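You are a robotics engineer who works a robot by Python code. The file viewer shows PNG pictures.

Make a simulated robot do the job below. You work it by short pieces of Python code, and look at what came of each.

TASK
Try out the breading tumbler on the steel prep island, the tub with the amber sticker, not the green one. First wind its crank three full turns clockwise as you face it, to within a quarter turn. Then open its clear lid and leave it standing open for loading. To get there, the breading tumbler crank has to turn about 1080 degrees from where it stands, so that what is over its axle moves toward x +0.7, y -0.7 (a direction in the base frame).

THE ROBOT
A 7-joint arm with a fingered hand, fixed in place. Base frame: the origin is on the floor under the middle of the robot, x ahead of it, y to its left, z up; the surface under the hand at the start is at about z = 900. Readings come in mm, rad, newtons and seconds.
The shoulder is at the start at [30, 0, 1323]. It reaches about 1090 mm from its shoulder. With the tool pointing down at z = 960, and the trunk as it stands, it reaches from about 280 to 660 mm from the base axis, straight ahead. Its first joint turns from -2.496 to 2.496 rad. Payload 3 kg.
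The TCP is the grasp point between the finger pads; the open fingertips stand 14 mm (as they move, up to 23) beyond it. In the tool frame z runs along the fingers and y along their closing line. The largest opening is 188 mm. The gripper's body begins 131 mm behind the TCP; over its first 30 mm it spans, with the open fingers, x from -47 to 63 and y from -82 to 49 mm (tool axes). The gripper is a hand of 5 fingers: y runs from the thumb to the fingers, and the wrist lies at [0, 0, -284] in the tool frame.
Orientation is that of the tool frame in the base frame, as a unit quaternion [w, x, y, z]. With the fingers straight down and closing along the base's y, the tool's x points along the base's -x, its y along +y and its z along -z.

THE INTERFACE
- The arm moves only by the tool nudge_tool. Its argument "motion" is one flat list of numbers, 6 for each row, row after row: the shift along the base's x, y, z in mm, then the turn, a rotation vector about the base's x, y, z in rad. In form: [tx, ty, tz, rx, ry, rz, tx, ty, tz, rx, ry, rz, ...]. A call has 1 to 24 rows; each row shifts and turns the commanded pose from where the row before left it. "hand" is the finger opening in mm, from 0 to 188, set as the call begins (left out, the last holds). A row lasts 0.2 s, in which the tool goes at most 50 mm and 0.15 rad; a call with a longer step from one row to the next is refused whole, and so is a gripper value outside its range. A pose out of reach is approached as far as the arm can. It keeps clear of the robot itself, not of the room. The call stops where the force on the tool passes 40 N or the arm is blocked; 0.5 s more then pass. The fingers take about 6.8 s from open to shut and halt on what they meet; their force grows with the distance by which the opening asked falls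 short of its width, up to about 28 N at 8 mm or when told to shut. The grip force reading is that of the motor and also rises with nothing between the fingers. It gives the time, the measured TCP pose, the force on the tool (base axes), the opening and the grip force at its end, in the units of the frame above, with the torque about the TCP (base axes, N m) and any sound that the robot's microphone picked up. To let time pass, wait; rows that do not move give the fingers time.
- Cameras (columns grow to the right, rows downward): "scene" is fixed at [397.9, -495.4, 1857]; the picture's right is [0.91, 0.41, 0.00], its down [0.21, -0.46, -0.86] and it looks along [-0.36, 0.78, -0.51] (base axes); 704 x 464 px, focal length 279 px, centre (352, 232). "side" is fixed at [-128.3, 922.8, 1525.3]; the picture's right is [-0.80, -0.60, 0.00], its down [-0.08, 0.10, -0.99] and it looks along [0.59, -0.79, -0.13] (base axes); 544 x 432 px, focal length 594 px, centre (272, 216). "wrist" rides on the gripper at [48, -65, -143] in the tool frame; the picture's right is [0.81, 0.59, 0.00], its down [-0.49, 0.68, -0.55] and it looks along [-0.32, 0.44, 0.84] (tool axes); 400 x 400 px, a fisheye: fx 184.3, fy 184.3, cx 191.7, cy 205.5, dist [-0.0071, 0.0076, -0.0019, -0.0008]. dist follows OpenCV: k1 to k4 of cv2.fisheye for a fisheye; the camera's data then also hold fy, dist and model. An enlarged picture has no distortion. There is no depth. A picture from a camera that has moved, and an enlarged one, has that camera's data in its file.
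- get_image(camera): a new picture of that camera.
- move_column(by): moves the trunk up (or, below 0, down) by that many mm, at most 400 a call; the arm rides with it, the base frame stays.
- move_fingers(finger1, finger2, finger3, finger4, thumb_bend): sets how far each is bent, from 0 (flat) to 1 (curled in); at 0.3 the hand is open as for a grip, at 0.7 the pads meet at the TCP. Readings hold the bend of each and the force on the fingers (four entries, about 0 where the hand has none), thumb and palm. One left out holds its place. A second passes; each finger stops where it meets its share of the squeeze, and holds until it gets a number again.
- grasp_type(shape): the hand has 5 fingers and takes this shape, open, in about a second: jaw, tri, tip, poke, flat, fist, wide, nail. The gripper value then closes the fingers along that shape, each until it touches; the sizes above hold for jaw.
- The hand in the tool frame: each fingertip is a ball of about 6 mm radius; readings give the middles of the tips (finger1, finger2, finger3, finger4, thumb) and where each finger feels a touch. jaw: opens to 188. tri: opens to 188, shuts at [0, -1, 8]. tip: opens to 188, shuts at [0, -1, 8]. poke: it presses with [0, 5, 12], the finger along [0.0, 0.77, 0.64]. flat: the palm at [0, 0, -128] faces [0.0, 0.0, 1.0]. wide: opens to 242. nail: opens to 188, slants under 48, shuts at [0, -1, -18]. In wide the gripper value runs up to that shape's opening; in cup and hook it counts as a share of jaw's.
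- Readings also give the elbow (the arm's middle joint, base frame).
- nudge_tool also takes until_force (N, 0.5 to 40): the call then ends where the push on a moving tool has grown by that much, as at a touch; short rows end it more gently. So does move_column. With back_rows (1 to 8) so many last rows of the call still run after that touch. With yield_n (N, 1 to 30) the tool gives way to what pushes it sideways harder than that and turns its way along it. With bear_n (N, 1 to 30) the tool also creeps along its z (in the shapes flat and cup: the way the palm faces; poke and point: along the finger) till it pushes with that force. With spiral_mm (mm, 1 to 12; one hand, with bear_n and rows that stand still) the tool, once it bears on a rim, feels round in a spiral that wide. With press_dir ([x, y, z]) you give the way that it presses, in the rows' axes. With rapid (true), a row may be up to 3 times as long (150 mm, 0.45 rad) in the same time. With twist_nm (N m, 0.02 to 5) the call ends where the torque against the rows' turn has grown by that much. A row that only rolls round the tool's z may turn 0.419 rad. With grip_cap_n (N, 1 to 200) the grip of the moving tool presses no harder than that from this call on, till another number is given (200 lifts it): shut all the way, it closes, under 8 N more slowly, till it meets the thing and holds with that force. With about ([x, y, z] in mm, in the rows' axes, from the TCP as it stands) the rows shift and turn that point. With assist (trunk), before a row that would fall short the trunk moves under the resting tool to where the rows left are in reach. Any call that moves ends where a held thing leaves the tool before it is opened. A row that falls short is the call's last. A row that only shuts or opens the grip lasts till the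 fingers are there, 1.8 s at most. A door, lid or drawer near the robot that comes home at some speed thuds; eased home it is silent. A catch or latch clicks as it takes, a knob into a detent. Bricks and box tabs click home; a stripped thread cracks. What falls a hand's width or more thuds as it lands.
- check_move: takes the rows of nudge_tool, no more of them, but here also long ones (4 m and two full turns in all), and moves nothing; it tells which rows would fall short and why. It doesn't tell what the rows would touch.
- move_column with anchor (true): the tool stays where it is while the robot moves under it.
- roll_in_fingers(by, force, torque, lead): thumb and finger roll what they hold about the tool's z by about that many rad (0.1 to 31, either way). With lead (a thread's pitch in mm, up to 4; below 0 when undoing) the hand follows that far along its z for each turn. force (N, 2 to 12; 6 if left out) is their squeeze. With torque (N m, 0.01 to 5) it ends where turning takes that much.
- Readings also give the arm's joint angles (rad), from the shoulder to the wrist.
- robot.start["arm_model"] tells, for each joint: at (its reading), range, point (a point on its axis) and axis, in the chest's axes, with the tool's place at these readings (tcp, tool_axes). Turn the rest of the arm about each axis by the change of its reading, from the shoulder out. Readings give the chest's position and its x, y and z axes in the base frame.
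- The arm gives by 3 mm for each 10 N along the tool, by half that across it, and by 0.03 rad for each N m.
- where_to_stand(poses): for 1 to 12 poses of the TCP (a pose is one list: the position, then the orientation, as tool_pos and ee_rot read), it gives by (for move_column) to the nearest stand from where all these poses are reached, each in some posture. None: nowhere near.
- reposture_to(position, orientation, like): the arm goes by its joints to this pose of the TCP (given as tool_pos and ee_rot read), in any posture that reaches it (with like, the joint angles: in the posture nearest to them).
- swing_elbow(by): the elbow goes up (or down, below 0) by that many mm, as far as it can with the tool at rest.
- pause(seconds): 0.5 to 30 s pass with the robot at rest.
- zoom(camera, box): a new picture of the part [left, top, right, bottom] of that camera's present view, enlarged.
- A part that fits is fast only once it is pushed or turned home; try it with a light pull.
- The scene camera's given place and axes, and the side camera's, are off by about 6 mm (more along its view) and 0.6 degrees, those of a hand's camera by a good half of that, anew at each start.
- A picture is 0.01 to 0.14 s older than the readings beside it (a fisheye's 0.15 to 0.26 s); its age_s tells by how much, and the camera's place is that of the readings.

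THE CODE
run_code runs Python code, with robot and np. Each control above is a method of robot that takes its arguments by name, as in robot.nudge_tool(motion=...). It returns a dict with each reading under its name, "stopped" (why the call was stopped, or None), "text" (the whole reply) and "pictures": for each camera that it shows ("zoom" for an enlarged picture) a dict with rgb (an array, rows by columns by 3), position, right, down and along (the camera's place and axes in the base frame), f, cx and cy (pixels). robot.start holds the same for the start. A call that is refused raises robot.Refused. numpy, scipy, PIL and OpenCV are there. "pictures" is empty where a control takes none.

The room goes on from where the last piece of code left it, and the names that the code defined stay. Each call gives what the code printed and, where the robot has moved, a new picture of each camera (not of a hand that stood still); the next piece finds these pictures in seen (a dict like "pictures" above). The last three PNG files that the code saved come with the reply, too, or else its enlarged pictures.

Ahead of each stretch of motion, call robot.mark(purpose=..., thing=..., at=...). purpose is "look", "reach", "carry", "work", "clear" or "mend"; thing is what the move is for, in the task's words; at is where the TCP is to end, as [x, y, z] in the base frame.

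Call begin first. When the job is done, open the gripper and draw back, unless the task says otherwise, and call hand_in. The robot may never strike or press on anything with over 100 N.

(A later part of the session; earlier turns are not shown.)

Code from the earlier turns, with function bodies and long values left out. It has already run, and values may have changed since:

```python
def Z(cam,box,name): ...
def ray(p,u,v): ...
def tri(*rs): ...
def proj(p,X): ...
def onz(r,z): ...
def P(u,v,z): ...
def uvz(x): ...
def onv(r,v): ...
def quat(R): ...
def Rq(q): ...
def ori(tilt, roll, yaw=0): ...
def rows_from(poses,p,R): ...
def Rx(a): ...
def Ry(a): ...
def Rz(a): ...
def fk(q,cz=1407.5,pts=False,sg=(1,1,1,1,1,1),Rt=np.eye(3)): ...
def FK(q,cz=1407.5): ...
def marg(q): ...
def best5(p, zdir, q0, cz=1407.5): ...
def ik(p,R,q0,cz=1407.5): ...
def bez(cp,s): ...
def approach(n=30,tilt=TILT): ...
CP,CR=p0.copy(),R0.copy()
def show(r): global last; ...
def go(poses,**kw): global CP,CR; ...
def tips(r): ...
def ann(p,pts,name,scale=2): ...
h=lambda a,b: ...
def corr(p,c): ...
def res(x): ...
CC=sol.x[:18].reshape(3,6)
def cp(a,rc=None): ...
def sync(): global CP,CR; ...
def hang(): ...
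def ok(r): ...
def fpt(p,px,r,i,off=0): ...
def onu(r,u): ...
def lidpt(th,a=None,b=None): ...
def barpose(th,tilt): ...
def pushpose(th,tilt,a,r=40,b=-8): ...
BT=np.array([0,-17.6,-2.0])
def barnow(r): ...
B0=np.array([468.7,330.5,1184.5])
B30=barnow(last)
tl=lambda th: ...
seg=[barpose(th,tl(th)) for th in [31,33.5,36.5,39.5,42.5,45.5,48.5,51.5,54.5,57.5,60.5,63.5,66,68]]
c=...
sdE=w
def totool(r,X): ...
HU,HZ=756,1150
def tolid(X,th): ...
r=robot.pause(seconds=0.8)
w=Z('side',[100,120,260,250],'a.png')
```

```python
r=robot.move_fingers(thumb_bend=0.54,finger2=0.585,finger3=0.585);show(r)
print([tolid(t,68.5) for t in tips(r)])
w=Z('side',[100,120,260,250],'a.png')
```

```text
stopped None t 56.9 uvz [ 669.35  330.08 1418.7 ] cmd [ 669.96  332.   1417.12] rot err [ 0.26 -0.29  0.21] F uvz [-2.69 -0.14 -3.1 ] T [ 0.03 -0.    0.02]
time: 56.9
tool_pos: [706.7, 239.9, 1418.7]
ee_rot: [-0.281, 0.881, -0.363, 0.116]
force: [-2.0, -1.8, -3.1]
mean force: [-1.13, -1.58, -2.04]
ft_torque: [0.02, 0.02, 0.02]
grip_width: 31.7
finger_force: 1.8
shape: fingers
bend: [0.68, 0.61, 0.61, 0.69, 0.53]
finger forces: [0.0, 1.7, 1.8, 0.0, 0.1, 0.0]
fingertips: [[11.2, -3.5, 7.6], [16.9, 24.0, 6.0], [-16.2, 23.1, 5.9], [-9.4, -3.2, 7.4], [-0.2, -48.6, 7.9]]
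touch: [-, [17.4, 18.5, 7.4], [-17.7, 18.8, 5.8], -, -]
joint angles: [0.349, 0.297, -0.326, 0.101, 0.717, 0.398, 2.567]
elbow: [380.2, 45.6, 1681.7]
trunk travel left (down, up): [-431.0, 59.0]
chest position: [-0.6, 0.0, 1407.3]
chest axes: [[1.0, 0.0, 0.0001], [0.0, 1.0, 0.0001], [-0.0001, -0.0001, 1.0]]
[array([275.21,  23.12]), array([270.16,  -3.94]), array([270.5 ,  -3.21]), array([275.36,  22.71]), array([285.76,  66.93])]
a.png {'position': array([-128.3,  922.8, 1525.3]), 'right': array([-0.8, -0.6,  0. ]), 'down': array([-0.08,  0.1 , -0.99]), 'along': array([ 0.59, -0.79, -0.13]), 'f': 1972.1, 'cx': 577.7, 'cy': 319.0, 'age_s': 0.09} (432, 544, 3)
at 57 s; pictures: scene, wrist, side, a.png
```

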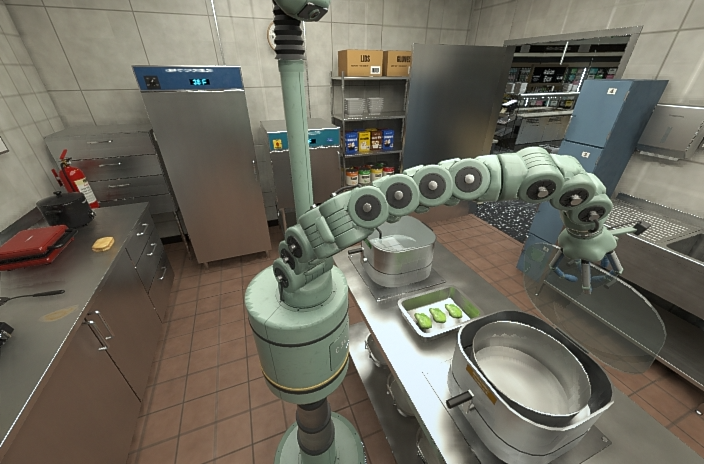

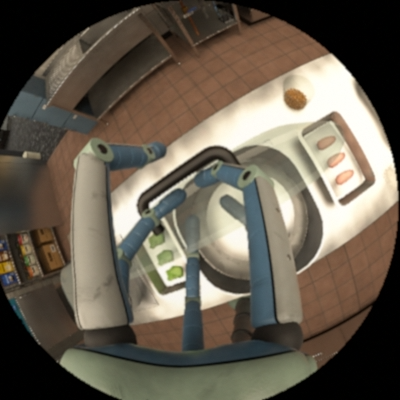

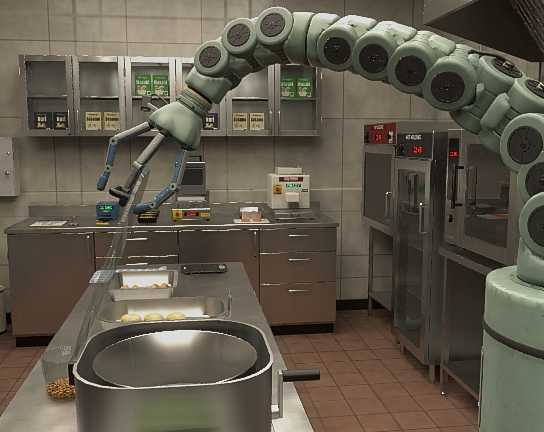

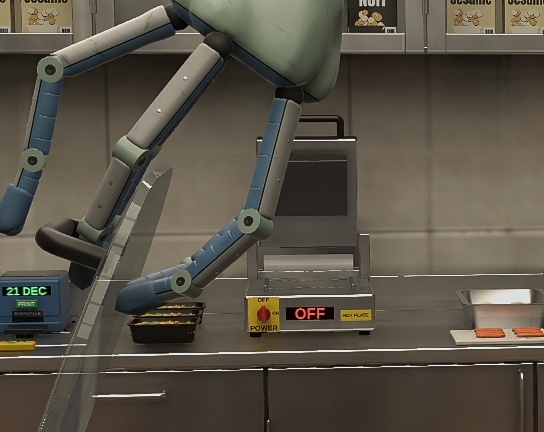

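```python
LV=331.5
def tippose(th,tilt,a,b,tp):
    R=ori(tilt,180);return (lidpt(th,a,b)-R@np.array(tp),R)
TP=[0,23.5,6]
print(uvz(tippose(69.2,55,269.5,-8,TP)[0]),uvz(CP))
seg=[tippose(th,tilt,a,-8,TP) for th,tilt,a in [(69.3,55,272),(69.6,55,277),(70.2,55,283),(71,55,289),(72,54.8,295),(73.2,54.6,299.5),(74.3,54.4,302)]]
c=robot.check_move(motion=rows_from(seg,CP,CR));print(c['text'])
if c['text'].startswith('every'):
    robot.mark(purpose='work',thing='clear lid',at=[float(x) for x in tippose(102,32,302,-8,TP)[0]])
    r=go(seg)
    print([tolid(t,74.3) for t in tips(r)])
    w=Z('side',[80,100,240,230],'a.png')
    if not r['stopped'] and tolid(tips(r)[0],74.3)[0]>308 and min(r['finger forces'][1:3])>0.2:
        r=robot.move_fingers(finger1=0.25,finger4=0.25,thumb_bend=0.64);show(r)
        print([tolid(t,74.3) for t in tips(r)])
        w=Z('side',[80,100,240,230],'b.png')
```

```text
[ 668.63  331.5  1417.49] [ 669.96  332.   1417.12]
every row is in reach
fingertips at the last pose, as now bent (base frame): [[728.0, 246.0, 1453.0], [716.0, 227.0, 1441.0], [694.0, 250.0, 1441.0], [714.0, 260.0, 1454.0], [747.0, 281.0, 1480.0]]
stopped None t 58.9 uvz [ 680.45  329.72 1456.5 ] cmd [ 682.19  331.5  1457.13] rot err [-0.14  0.2   0.34] F uvz [-2.05 -0.21 -1.3 ] T [-0.    0.01 -0.02]
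time: 58.9
tool_pos: [714.3, 248.0, 1456.5]
ee_rot: [-0.281, 0.881, -0.362, 0.115]
force: [-1.6, -1.3, -1.3]
ft_torque: [0.01, -0.01, -0.02]
grip_width: 31.7
finger_force: 1.4
shape: fingers
bend: [0.68, 0.63, 0.63, 0.68, 0.53]
finger forces: [0.0, 1.7, 1.1, 0.0, 0.1, 0.0]
fingertips: [[10.8, -3.2, 8.2], [13.9, 20.3, 3.9], [-14.8, 19.7, 4.0], [-10.8, -2.6, 6.9], [-0.2, -48.6, 7.9]]
touch: [-, [14.9, 16.7, 7.4], [-15.4, 14.7, 5.3], -, -]
joint angles: [0.255, 0.34, -0.258, 0.021, 0.56, 0.469, 2.691]
elbow: [397.6, 47.0, 1674.7]
joints allow a turn about the tool's z of: [0.349, -5.76]
trunk travel left (down, up): [-431.0, 59.0]
chest position: [-0.9, 0.1, 1407.4]
chest axes: [[1.0, 0.0, 0.0003], [0.0, 1.0, 0.0001], [-0.0003, -0.0001, 1.0]]
[array([308.84,  16.04]), array([304.97,  -7.52]), array([305.15,  -7.08]), array([309.91,  14.92]), array([324.42,  58.63])]
a.png {'position': array([-128.3,  922.8, 1525.3]), 'right': array([-0.8, -0.6,  0. ]), 'down': array([-0.08,  0.1 , -0.99]), 'along': array([ 0.59, -0.79, -0.13]), 'f': 1972.1, 'cx': 644.2, 'cy': 385.5, 'age_s': 0.068} (432, 544, 3)
stopped None t 60.1 uvz [ 682.57  329.02 1458.5 ] cmd [ 682.19  331.5  1457.13] rot err [-0.02 -0.08  0.3 ] F uvz [ 0.21 -0.35 -0.7 ] T [-0.02 -0.01 -0.01]
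time: 60.1
tool_pos: [715.3, 250.0, 1458.5]
ee_rot: [-0.283, 0.881, -0.362, 0.117]
force: [-0.1, 0.4, -0.7]
mean force: [-0.39, -0.1, -0.37]
ft_torque: [-0.02, -0.01, -0.01]
grip_width: 60.4
finger_force: 0.0
shape: fingers
bend: [0.39, 0.58, 0.58, 0.39, 0.65]
finger forces: [0.1, 0.0, 0.0, 0.0, 0.1, 0.0]
fingertips: [[74.9, -23.8, 13.0], [20.5, 28.8, 8.0], [-20.0, 27.8, 7.6], [-75.6, -24.4, 12.2], [-0.5, -19.5, 7.8]]
joint angles: [0.251, 0.342, -0.258, 0.019, 0.557, 0.468, 2.695]
elbow: [400.4, 45.1, 1676.4]
trunk travel left (down, up): [-431.0, 59.0]
chest position: [-0.5, 0.2, 1407.3]
chest axes: [[1.0, 0.0, 0.0], [0.0, 1.0, 0.0], [0.0, 0.0, 1.0]]
[array([312.74,  40.  ]), array([299.51, -11.44]), array([300.24, -10.86]), array([313.73,  39.48]), array([316.18,  33.78])]
b.png {'position': array([-128.3,  922.8, 1525.3]), 'right': array([-0.8, -0.6,  0. ]), 'down': array([-0.08,  0.1 , -0.99]), 'along': array([ 0.59, -0.79, -0.13]), 'f': 1972.1, 'cx': 644.2, 'cy': 385.5, 'age_s': 0.098} (432, 544, 3)
at 60 s; pictures: scene, wrist, side, a.png, b.png
```

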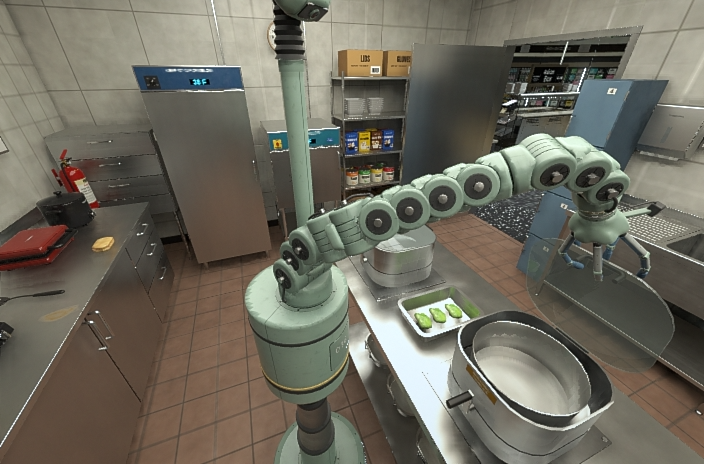

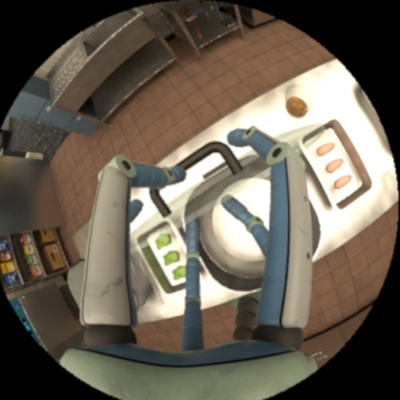

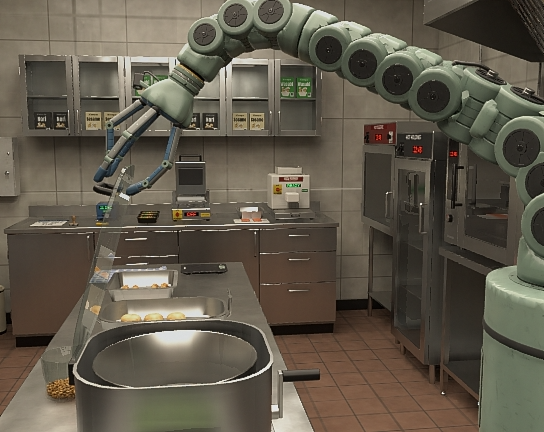

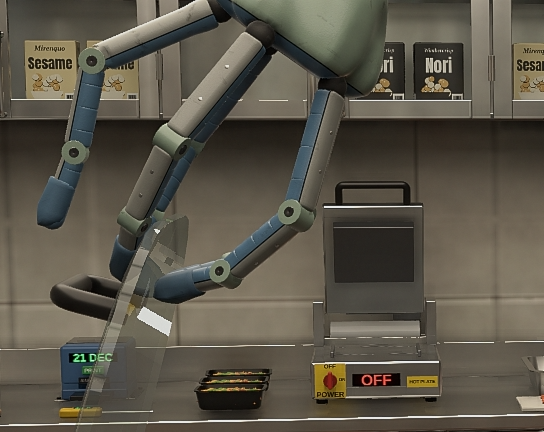

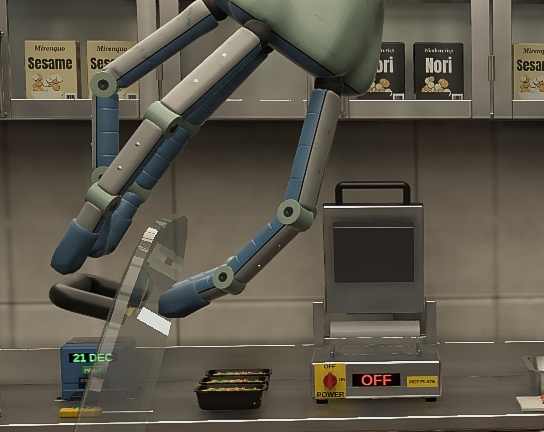

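```python
TP=[0,28.3,7.8]
ths=np.linspace(74,96,13)[1:]
tl=lambda th:np.interp(th,[74,80,90,96,100,105,110],[54.4,50,42,37,33,28,23])
seg=[tippose(th,tl(th),np.interp(th,[74,96],[300,304]),-8,TP) for th in ths]
c=robot.check_move(motion=rows_from(seg,CP,CR));print(c['text'])
if c['text'].startswith('every'):
    r=go(seg,until_force=6)
    def lidang(r):
        x=uvz(tips(r)[1:3].mean(0));du,dz=x[0]-HU,x[2]-HZ;rr=np.hypot(du,dz)
        return np.degrees(np.arctan2(dz,-du)+np.arcsin(8/rr)),rr
    print(lidang(r))
    w=Z('side',[0,80,200,240],'a.png')
```

```text
every row is in reach
fingertips at the last pose, as now bent (base frame): [[863.0, 290.0, 1494.0], [799.0, 303.0, 1453.0], [771.0, 333.0, 1454.0], [756.0, 396.0, 1493.0], [805.0, 339.0, 1493.0]]
stopped None t 65.0 uvz [ 790.55  330.5  1481.9 ] cmd [ 790.62  331.5  1480.47] rot err [-0.33  0.08  0.31] F uvz [ 0.49  0.35 -0.7 ] T [-0.01 -0.01  0.  ]
time: 65.0
tool_pos: [792.7, 325.3, 1481.9]
ee_rot: [-0.41, 0.829, -0.34, 0.17]
force: [0.6, 0.1, -0.7]
ft_torque: [-0.01, 0.0, 0.0]
grip_width: 87.9
finger_force: 0.1
shape: fingers
bend: [0.25, 0.62, 0.6, 0.25, 0.65]
finger forces: [0.1, 0.0, 0.0, 0.1, 0.1, 0.1]
fingertips: [[101.5, -32.3, 4.7], [15.1, 20.8, 4.7], [-18.2, 25.0, 7.8], [-100.7, -33.2, 5.4], [-0.5, -19.5, 7.8]]
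joint angles: [0.059, 0.405, -0.176, -0.007, 0.543, 0.368, 2.646]
elbow: [427.0, 73.5, 1630.3]
joints allow a turn about the tool's z of: [0.524, -5.76]
trunk travel left (down, up): [-431.0, 59.0]
chest position: [-0.5, 0.1, 1407.6]
chest axes: [[1.0, 0.0, 0.0], [0.0, 1.0, 0.0001], [0.0, -0.0001, 1.0]]
(np.float64(96.2028317150151), np.float64(310.94940086216764))
a.png {'position': array([-128.3,  922.8, 1525.3]), 'right': array([-0.8, -0.6,  0. ]), 'down': array([-0.08,  0.1 , -0.99]), 'along': array([ 0.59, -0.79, -0.13]), 'f': 1602.3, 'cx': 734.4, 'cy': 367.2, 'age_s': 0.072} (432, 544, 3)
at 65 s; pictures: scene, wrist, side, a.png
```

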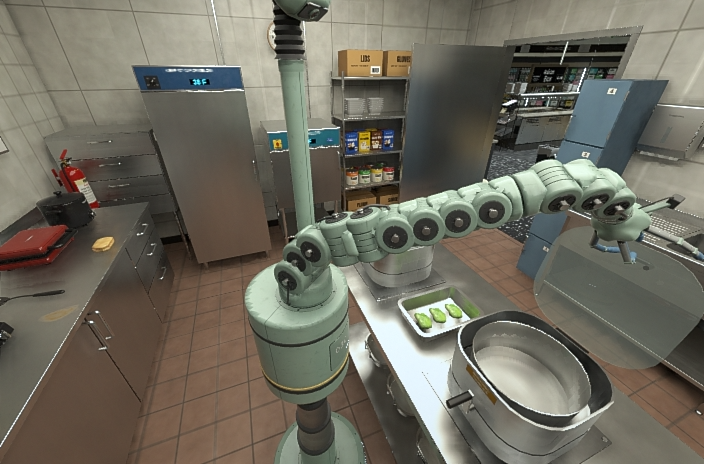

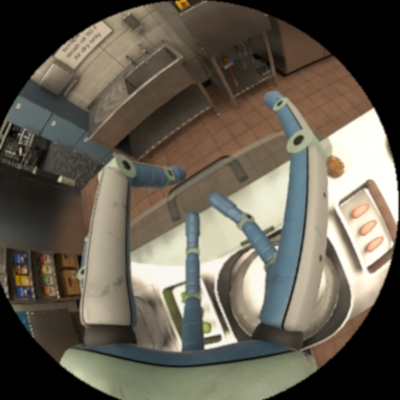

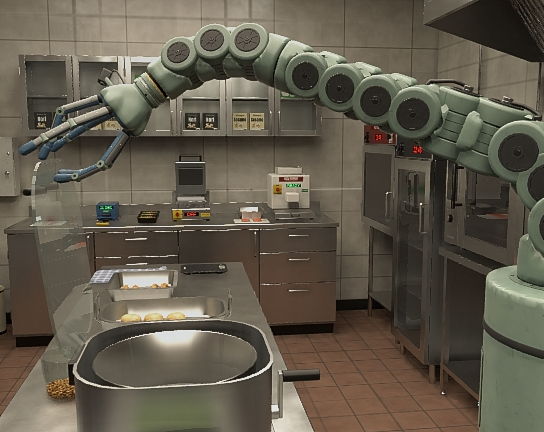

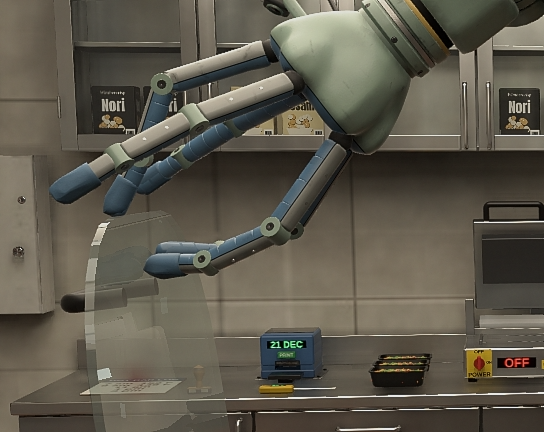

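```python
seg=[tippose(th,tl(th),304.5,-8,TP) for th in np.arange(96.75,111,0.75)]
c=robot.check_move(motion=rows_from(seg,CP,CR));print(c['text'])
if c['text'].startswith('every'):
    r=go(seg,until_force=3.5)
    print(lidang(r))
    w=Z('side',[0,80,200,240],'a.png')
    w=Z('scene',[500,190,704,400],'b.png')
```

```text
every row is in reach
fingertips at the last pose, as now bent (base frame): [[924.0, 314.0, 1497.0], [848.0, 360.0, 1447.0], [825.0, 384.0, 1442.0], [780.0, 458.0, 1497.0], [850.0, 384.0, 1484.0]]
stopped stopped in row 7: the force on the tool changed by as much as was asked; the commanded pose now lies on the row's line, as far along as the tool got t 67.0 uvz [ 808.51  329.94 1479.3 ] cmd [ 857.76  331.5  1467.55] rot err [-7.29  6.93  0.05] F uvz [-2.19  0.49  0.3 ] T [ 0.01 -0.04  0.05]
time: 67.0
tool_pos: [805.0, 338.4, 1479.3]
ee_rot: [-0.44, 0.813, -0.335, 0.184]
force: [-1.2, -1.9, 0.3]
ft_torque: [-0.02, 0.03, 0.05]
grip_width: 87.9
finger_force: 0.7
shape: fingers
bend: [0.25, 0.6, 0.58, 0.25, 0.65]
finger forces: [0.0, 0.1, 1.0, 0.0, 0.0, 0.1]
fingertips: [[101.5, -32.3, 4.7], [18.3, 23.4, 5.7], [-20.4, 27.8, 7.1], [-100.7, -33.2, 5.4], [-0.5, -19.5, 7.8]]
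touch: [-, -, [-23.2, 26.2, 14.4], -, -]
joint angles: [0.096, 0.41, -0.208, 0.002, 0.588, 0.325, 2.621]
elbow: [428.6, 72.0, 1615.0]
joints allow a turn about the tool's z of: [0.524, -5.76]
trunk travel left (down, up): [-431.0, 59.0]
chest position: [-0.5, 0.1, 1407.6]
chest axes: [[1.0, 0.0, 0.0], [0.0, 1.0, 0.0001], [0.0, -0.0001, 1.0]]
stopped in row 7: the force on the tool changed by as much as was asked; the commanded pose now lies on the row's line, as far along as the tool got
(np.float64(99.70000362562733), np.float64(307.49850538336506))
a.png {'position': array([-128.3,  922.8, 1525.3]), 'right': array([-0.8, -0.6,  0. ]), 'down': array([-0.08,  0.1 , -0.99]), 'along': array([ 0.59, -0.79, -0.13]), 'f': 1602.3, 'cx': 734.4, 'cy': 367.2, 'age_s': 0.073} (432, 544, 3)
b.png {'position': array([ 397.9, -495.4, 1857. ]), 'right': array([0.91, 0.41, 0.  ]), 'down': array([ 0.21, -0.46, -0.86]), 'along': array([-0.36,  0.78, -0.51]), 'f': 617.4, 'cx': -73.8, 'cy': 92.8, 'age_s': 0.069} (464, 704, 3)
at 67 s; pictures: scene, wrist, side, a.png, b.png
```

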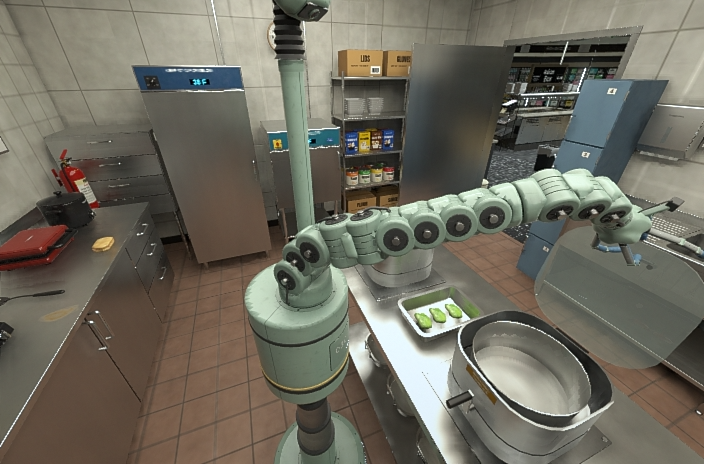

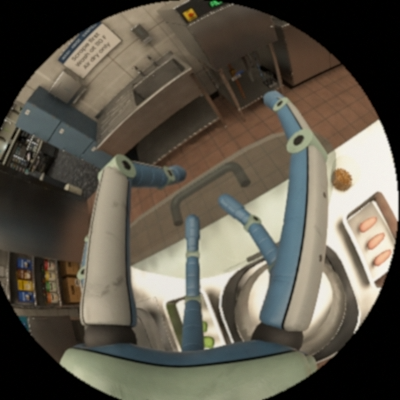

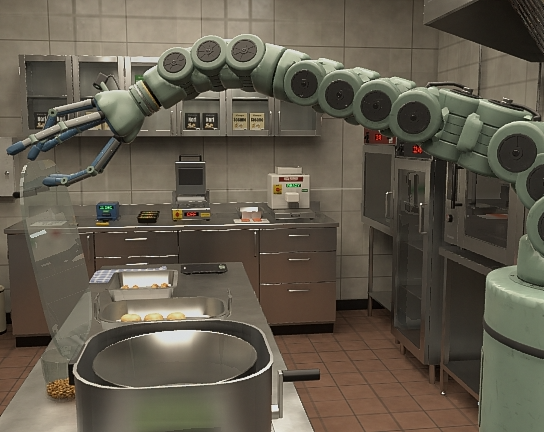

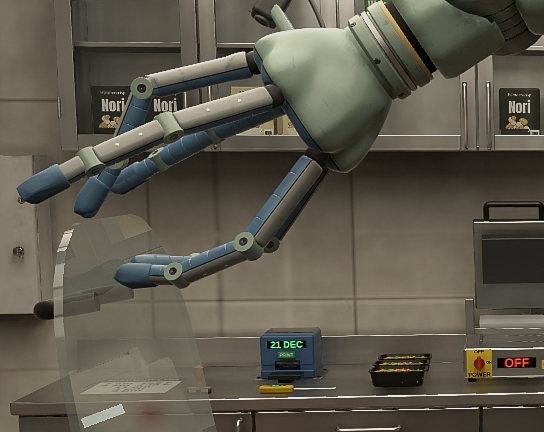

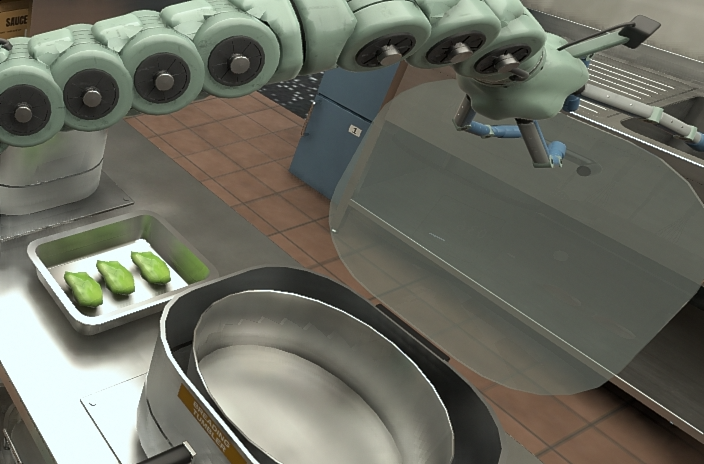

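```python
s0=CP.copy()
offs=[(-2,5,33),(-5,12,33),(-14,19,33),(-32,24,33.3),(-58,29,34),(-90,33,35),(-125,36,36.5),(-160,39,38),(-193,41,39.5),(-221,43,41),(-241,44,42),(-250,45,42.5)]
seg=[(s0+P(du,0,dz),ori(t,180)) for du,dz,t in offs]
c=robot.check_move(motion=rows_from(seg,CP,CR));print(c['text'])
if c['text'].startswith('every'):
    robot.mark(purpose='clear',thing='clear lid',at=[float(x) for x in seg[-1][0]])
    r=go(seg,hand=188)
    wf=Z('side',[0,80,200,240],'a.png')
    w=Z('scene',[330,190,704,464],'b.png')
    w=Z('side',[240,350,340,430],'c.png')
```

```text
every row is in reach
fingertips at the last pose, as now bent (base frame): [[719.0, 108.0, 1546.0], [633.0, 141.0, 1503.0], [605.0, 167.0, 1500.0], [575.0, 252.0, 1547.0], [642.0, 176.0, 1535.0]]
stopped None t 70.3 uvz [ 559.68  330.01 1524.7 ] cmd [ 558.51  329.94 1524.3 ] rot err [ 0.74 -0.42  0.01] F uvz [-1.2   0.07 -0.4 ] T [ 0.01 -0.03 -0.01]
time: 70.3
tool_pos: [629.1, 162.4, 1524.7]
ee_rot: [-0.379, 0.843, -0.35, 0.155]
force: [-0.8, -0.9, -0.4]
ft_torque: [-0.01, 0.03, -0.01]
grip_width: 187.5
finger_force: 0.0
shape: jaw
bend: [0.3, 0.3, 0.3, 0.3, 0.3]
finger forces: [0.0, 0.1, 0.0, 0.0, 0.1, 0.0]
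fingertips: [[96.0, -30.7, 8.2], [59.2, 80.8, 8.2], [-59.0, 80.8, 7.6], [-95.1, -30.4, 7.7], [-0.3, -99.8, 8.4]]
joint angles: [0.897, 0.01, -0.552, 0.278, 1.936, 0.489, 1.909]
elbow: [264.3, 62.2, 1735.5]
joints allow a turn about the tool's z of: [1.047, -4.887]
trunk travel left (down, up): [-431.0, 59.0]
chest position: [-0.4, 0.2, 1407.2]
chest axes: [[1.0, 0.0, -0.0001], [0.0, 1.0, 0.0], [0.0001, 0.0, 1.0]]
a.png {'position': array([-128.3,  922.8, 1525.3]), 'right': array([-0.8, -0.6,  0. ]), 'down': array([-0.08,  0.1 , -0.99]), 'along': array([ 0.59, -0.79, -0.13]), 'f': 1602.3, 'cx': 734.4, 'cy': 367.2, 'age_s': 0.099} (432, 544, 3)
b.png {'position': array([ 397.9, -495.4, 1857. ]), 'right': array([0.91, 0.41, 0.  ]), 'down': array([ 0.21, -0.46, -0.86]), 'along': array([-0.36,  0.78, -0.51]), 'f': 473.2, 'cx': 107.9, 'cy': 71.1, 'age_s': 0.096} (464, 704, 3)
c.png {'position': array([-128.3,  922.8, 1525.3]), 'right': array([-0.8, -0.6,  0. ]), 'down': array([-0.08,  0.1 , -0.99]), 'along': array([ 0.59, -0.79, -0.13]), 'f': 3204.7, 'cx': 174.8, 'cy': -723.6, 'age_s': 0.099} (432, 544, 3)
at 70 s; pictures: scene, wrist, side, a.png, b.png, c.png
```

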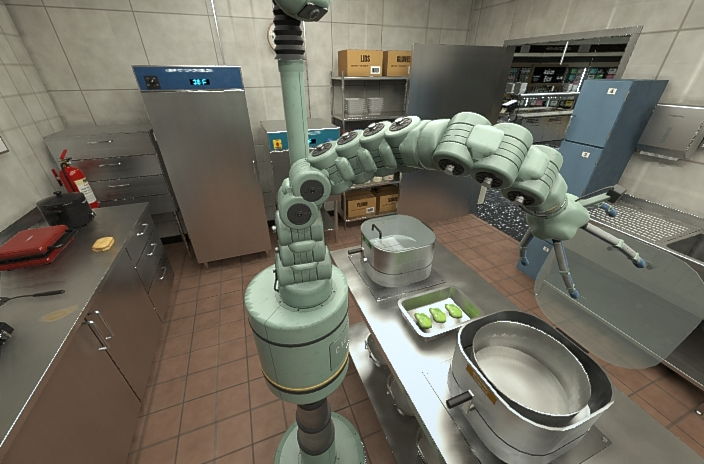

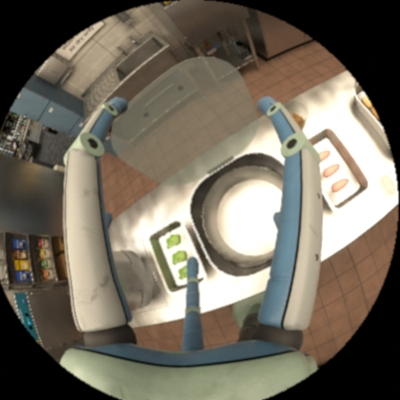

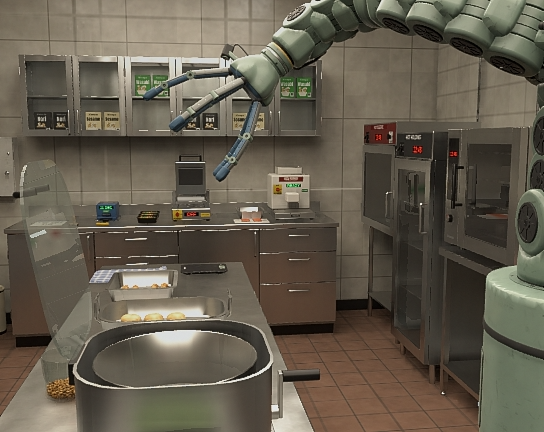

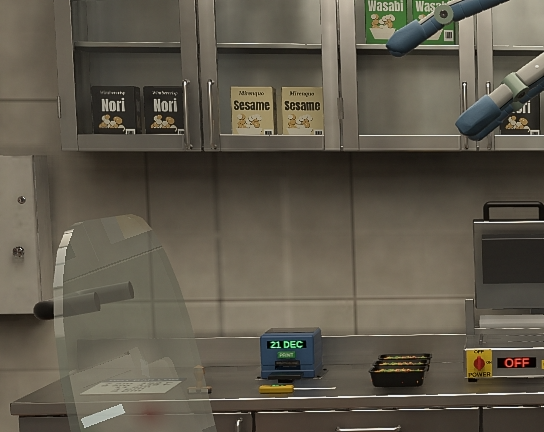

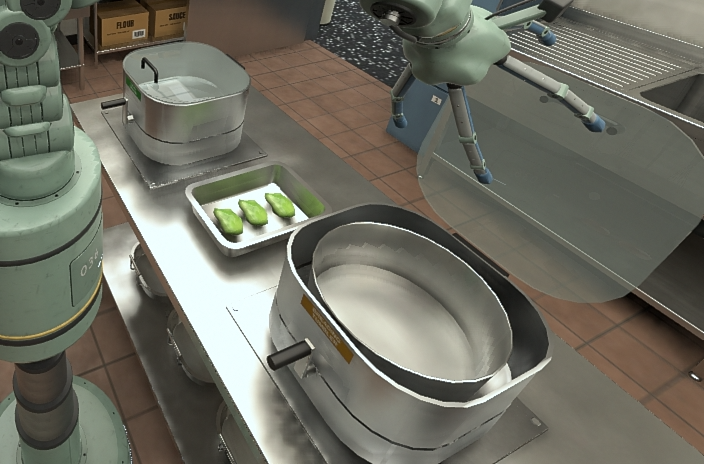

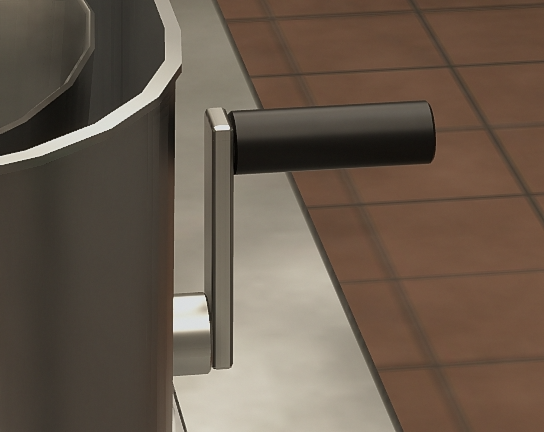

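Request:
hand_in()

```text
Handed in.
```

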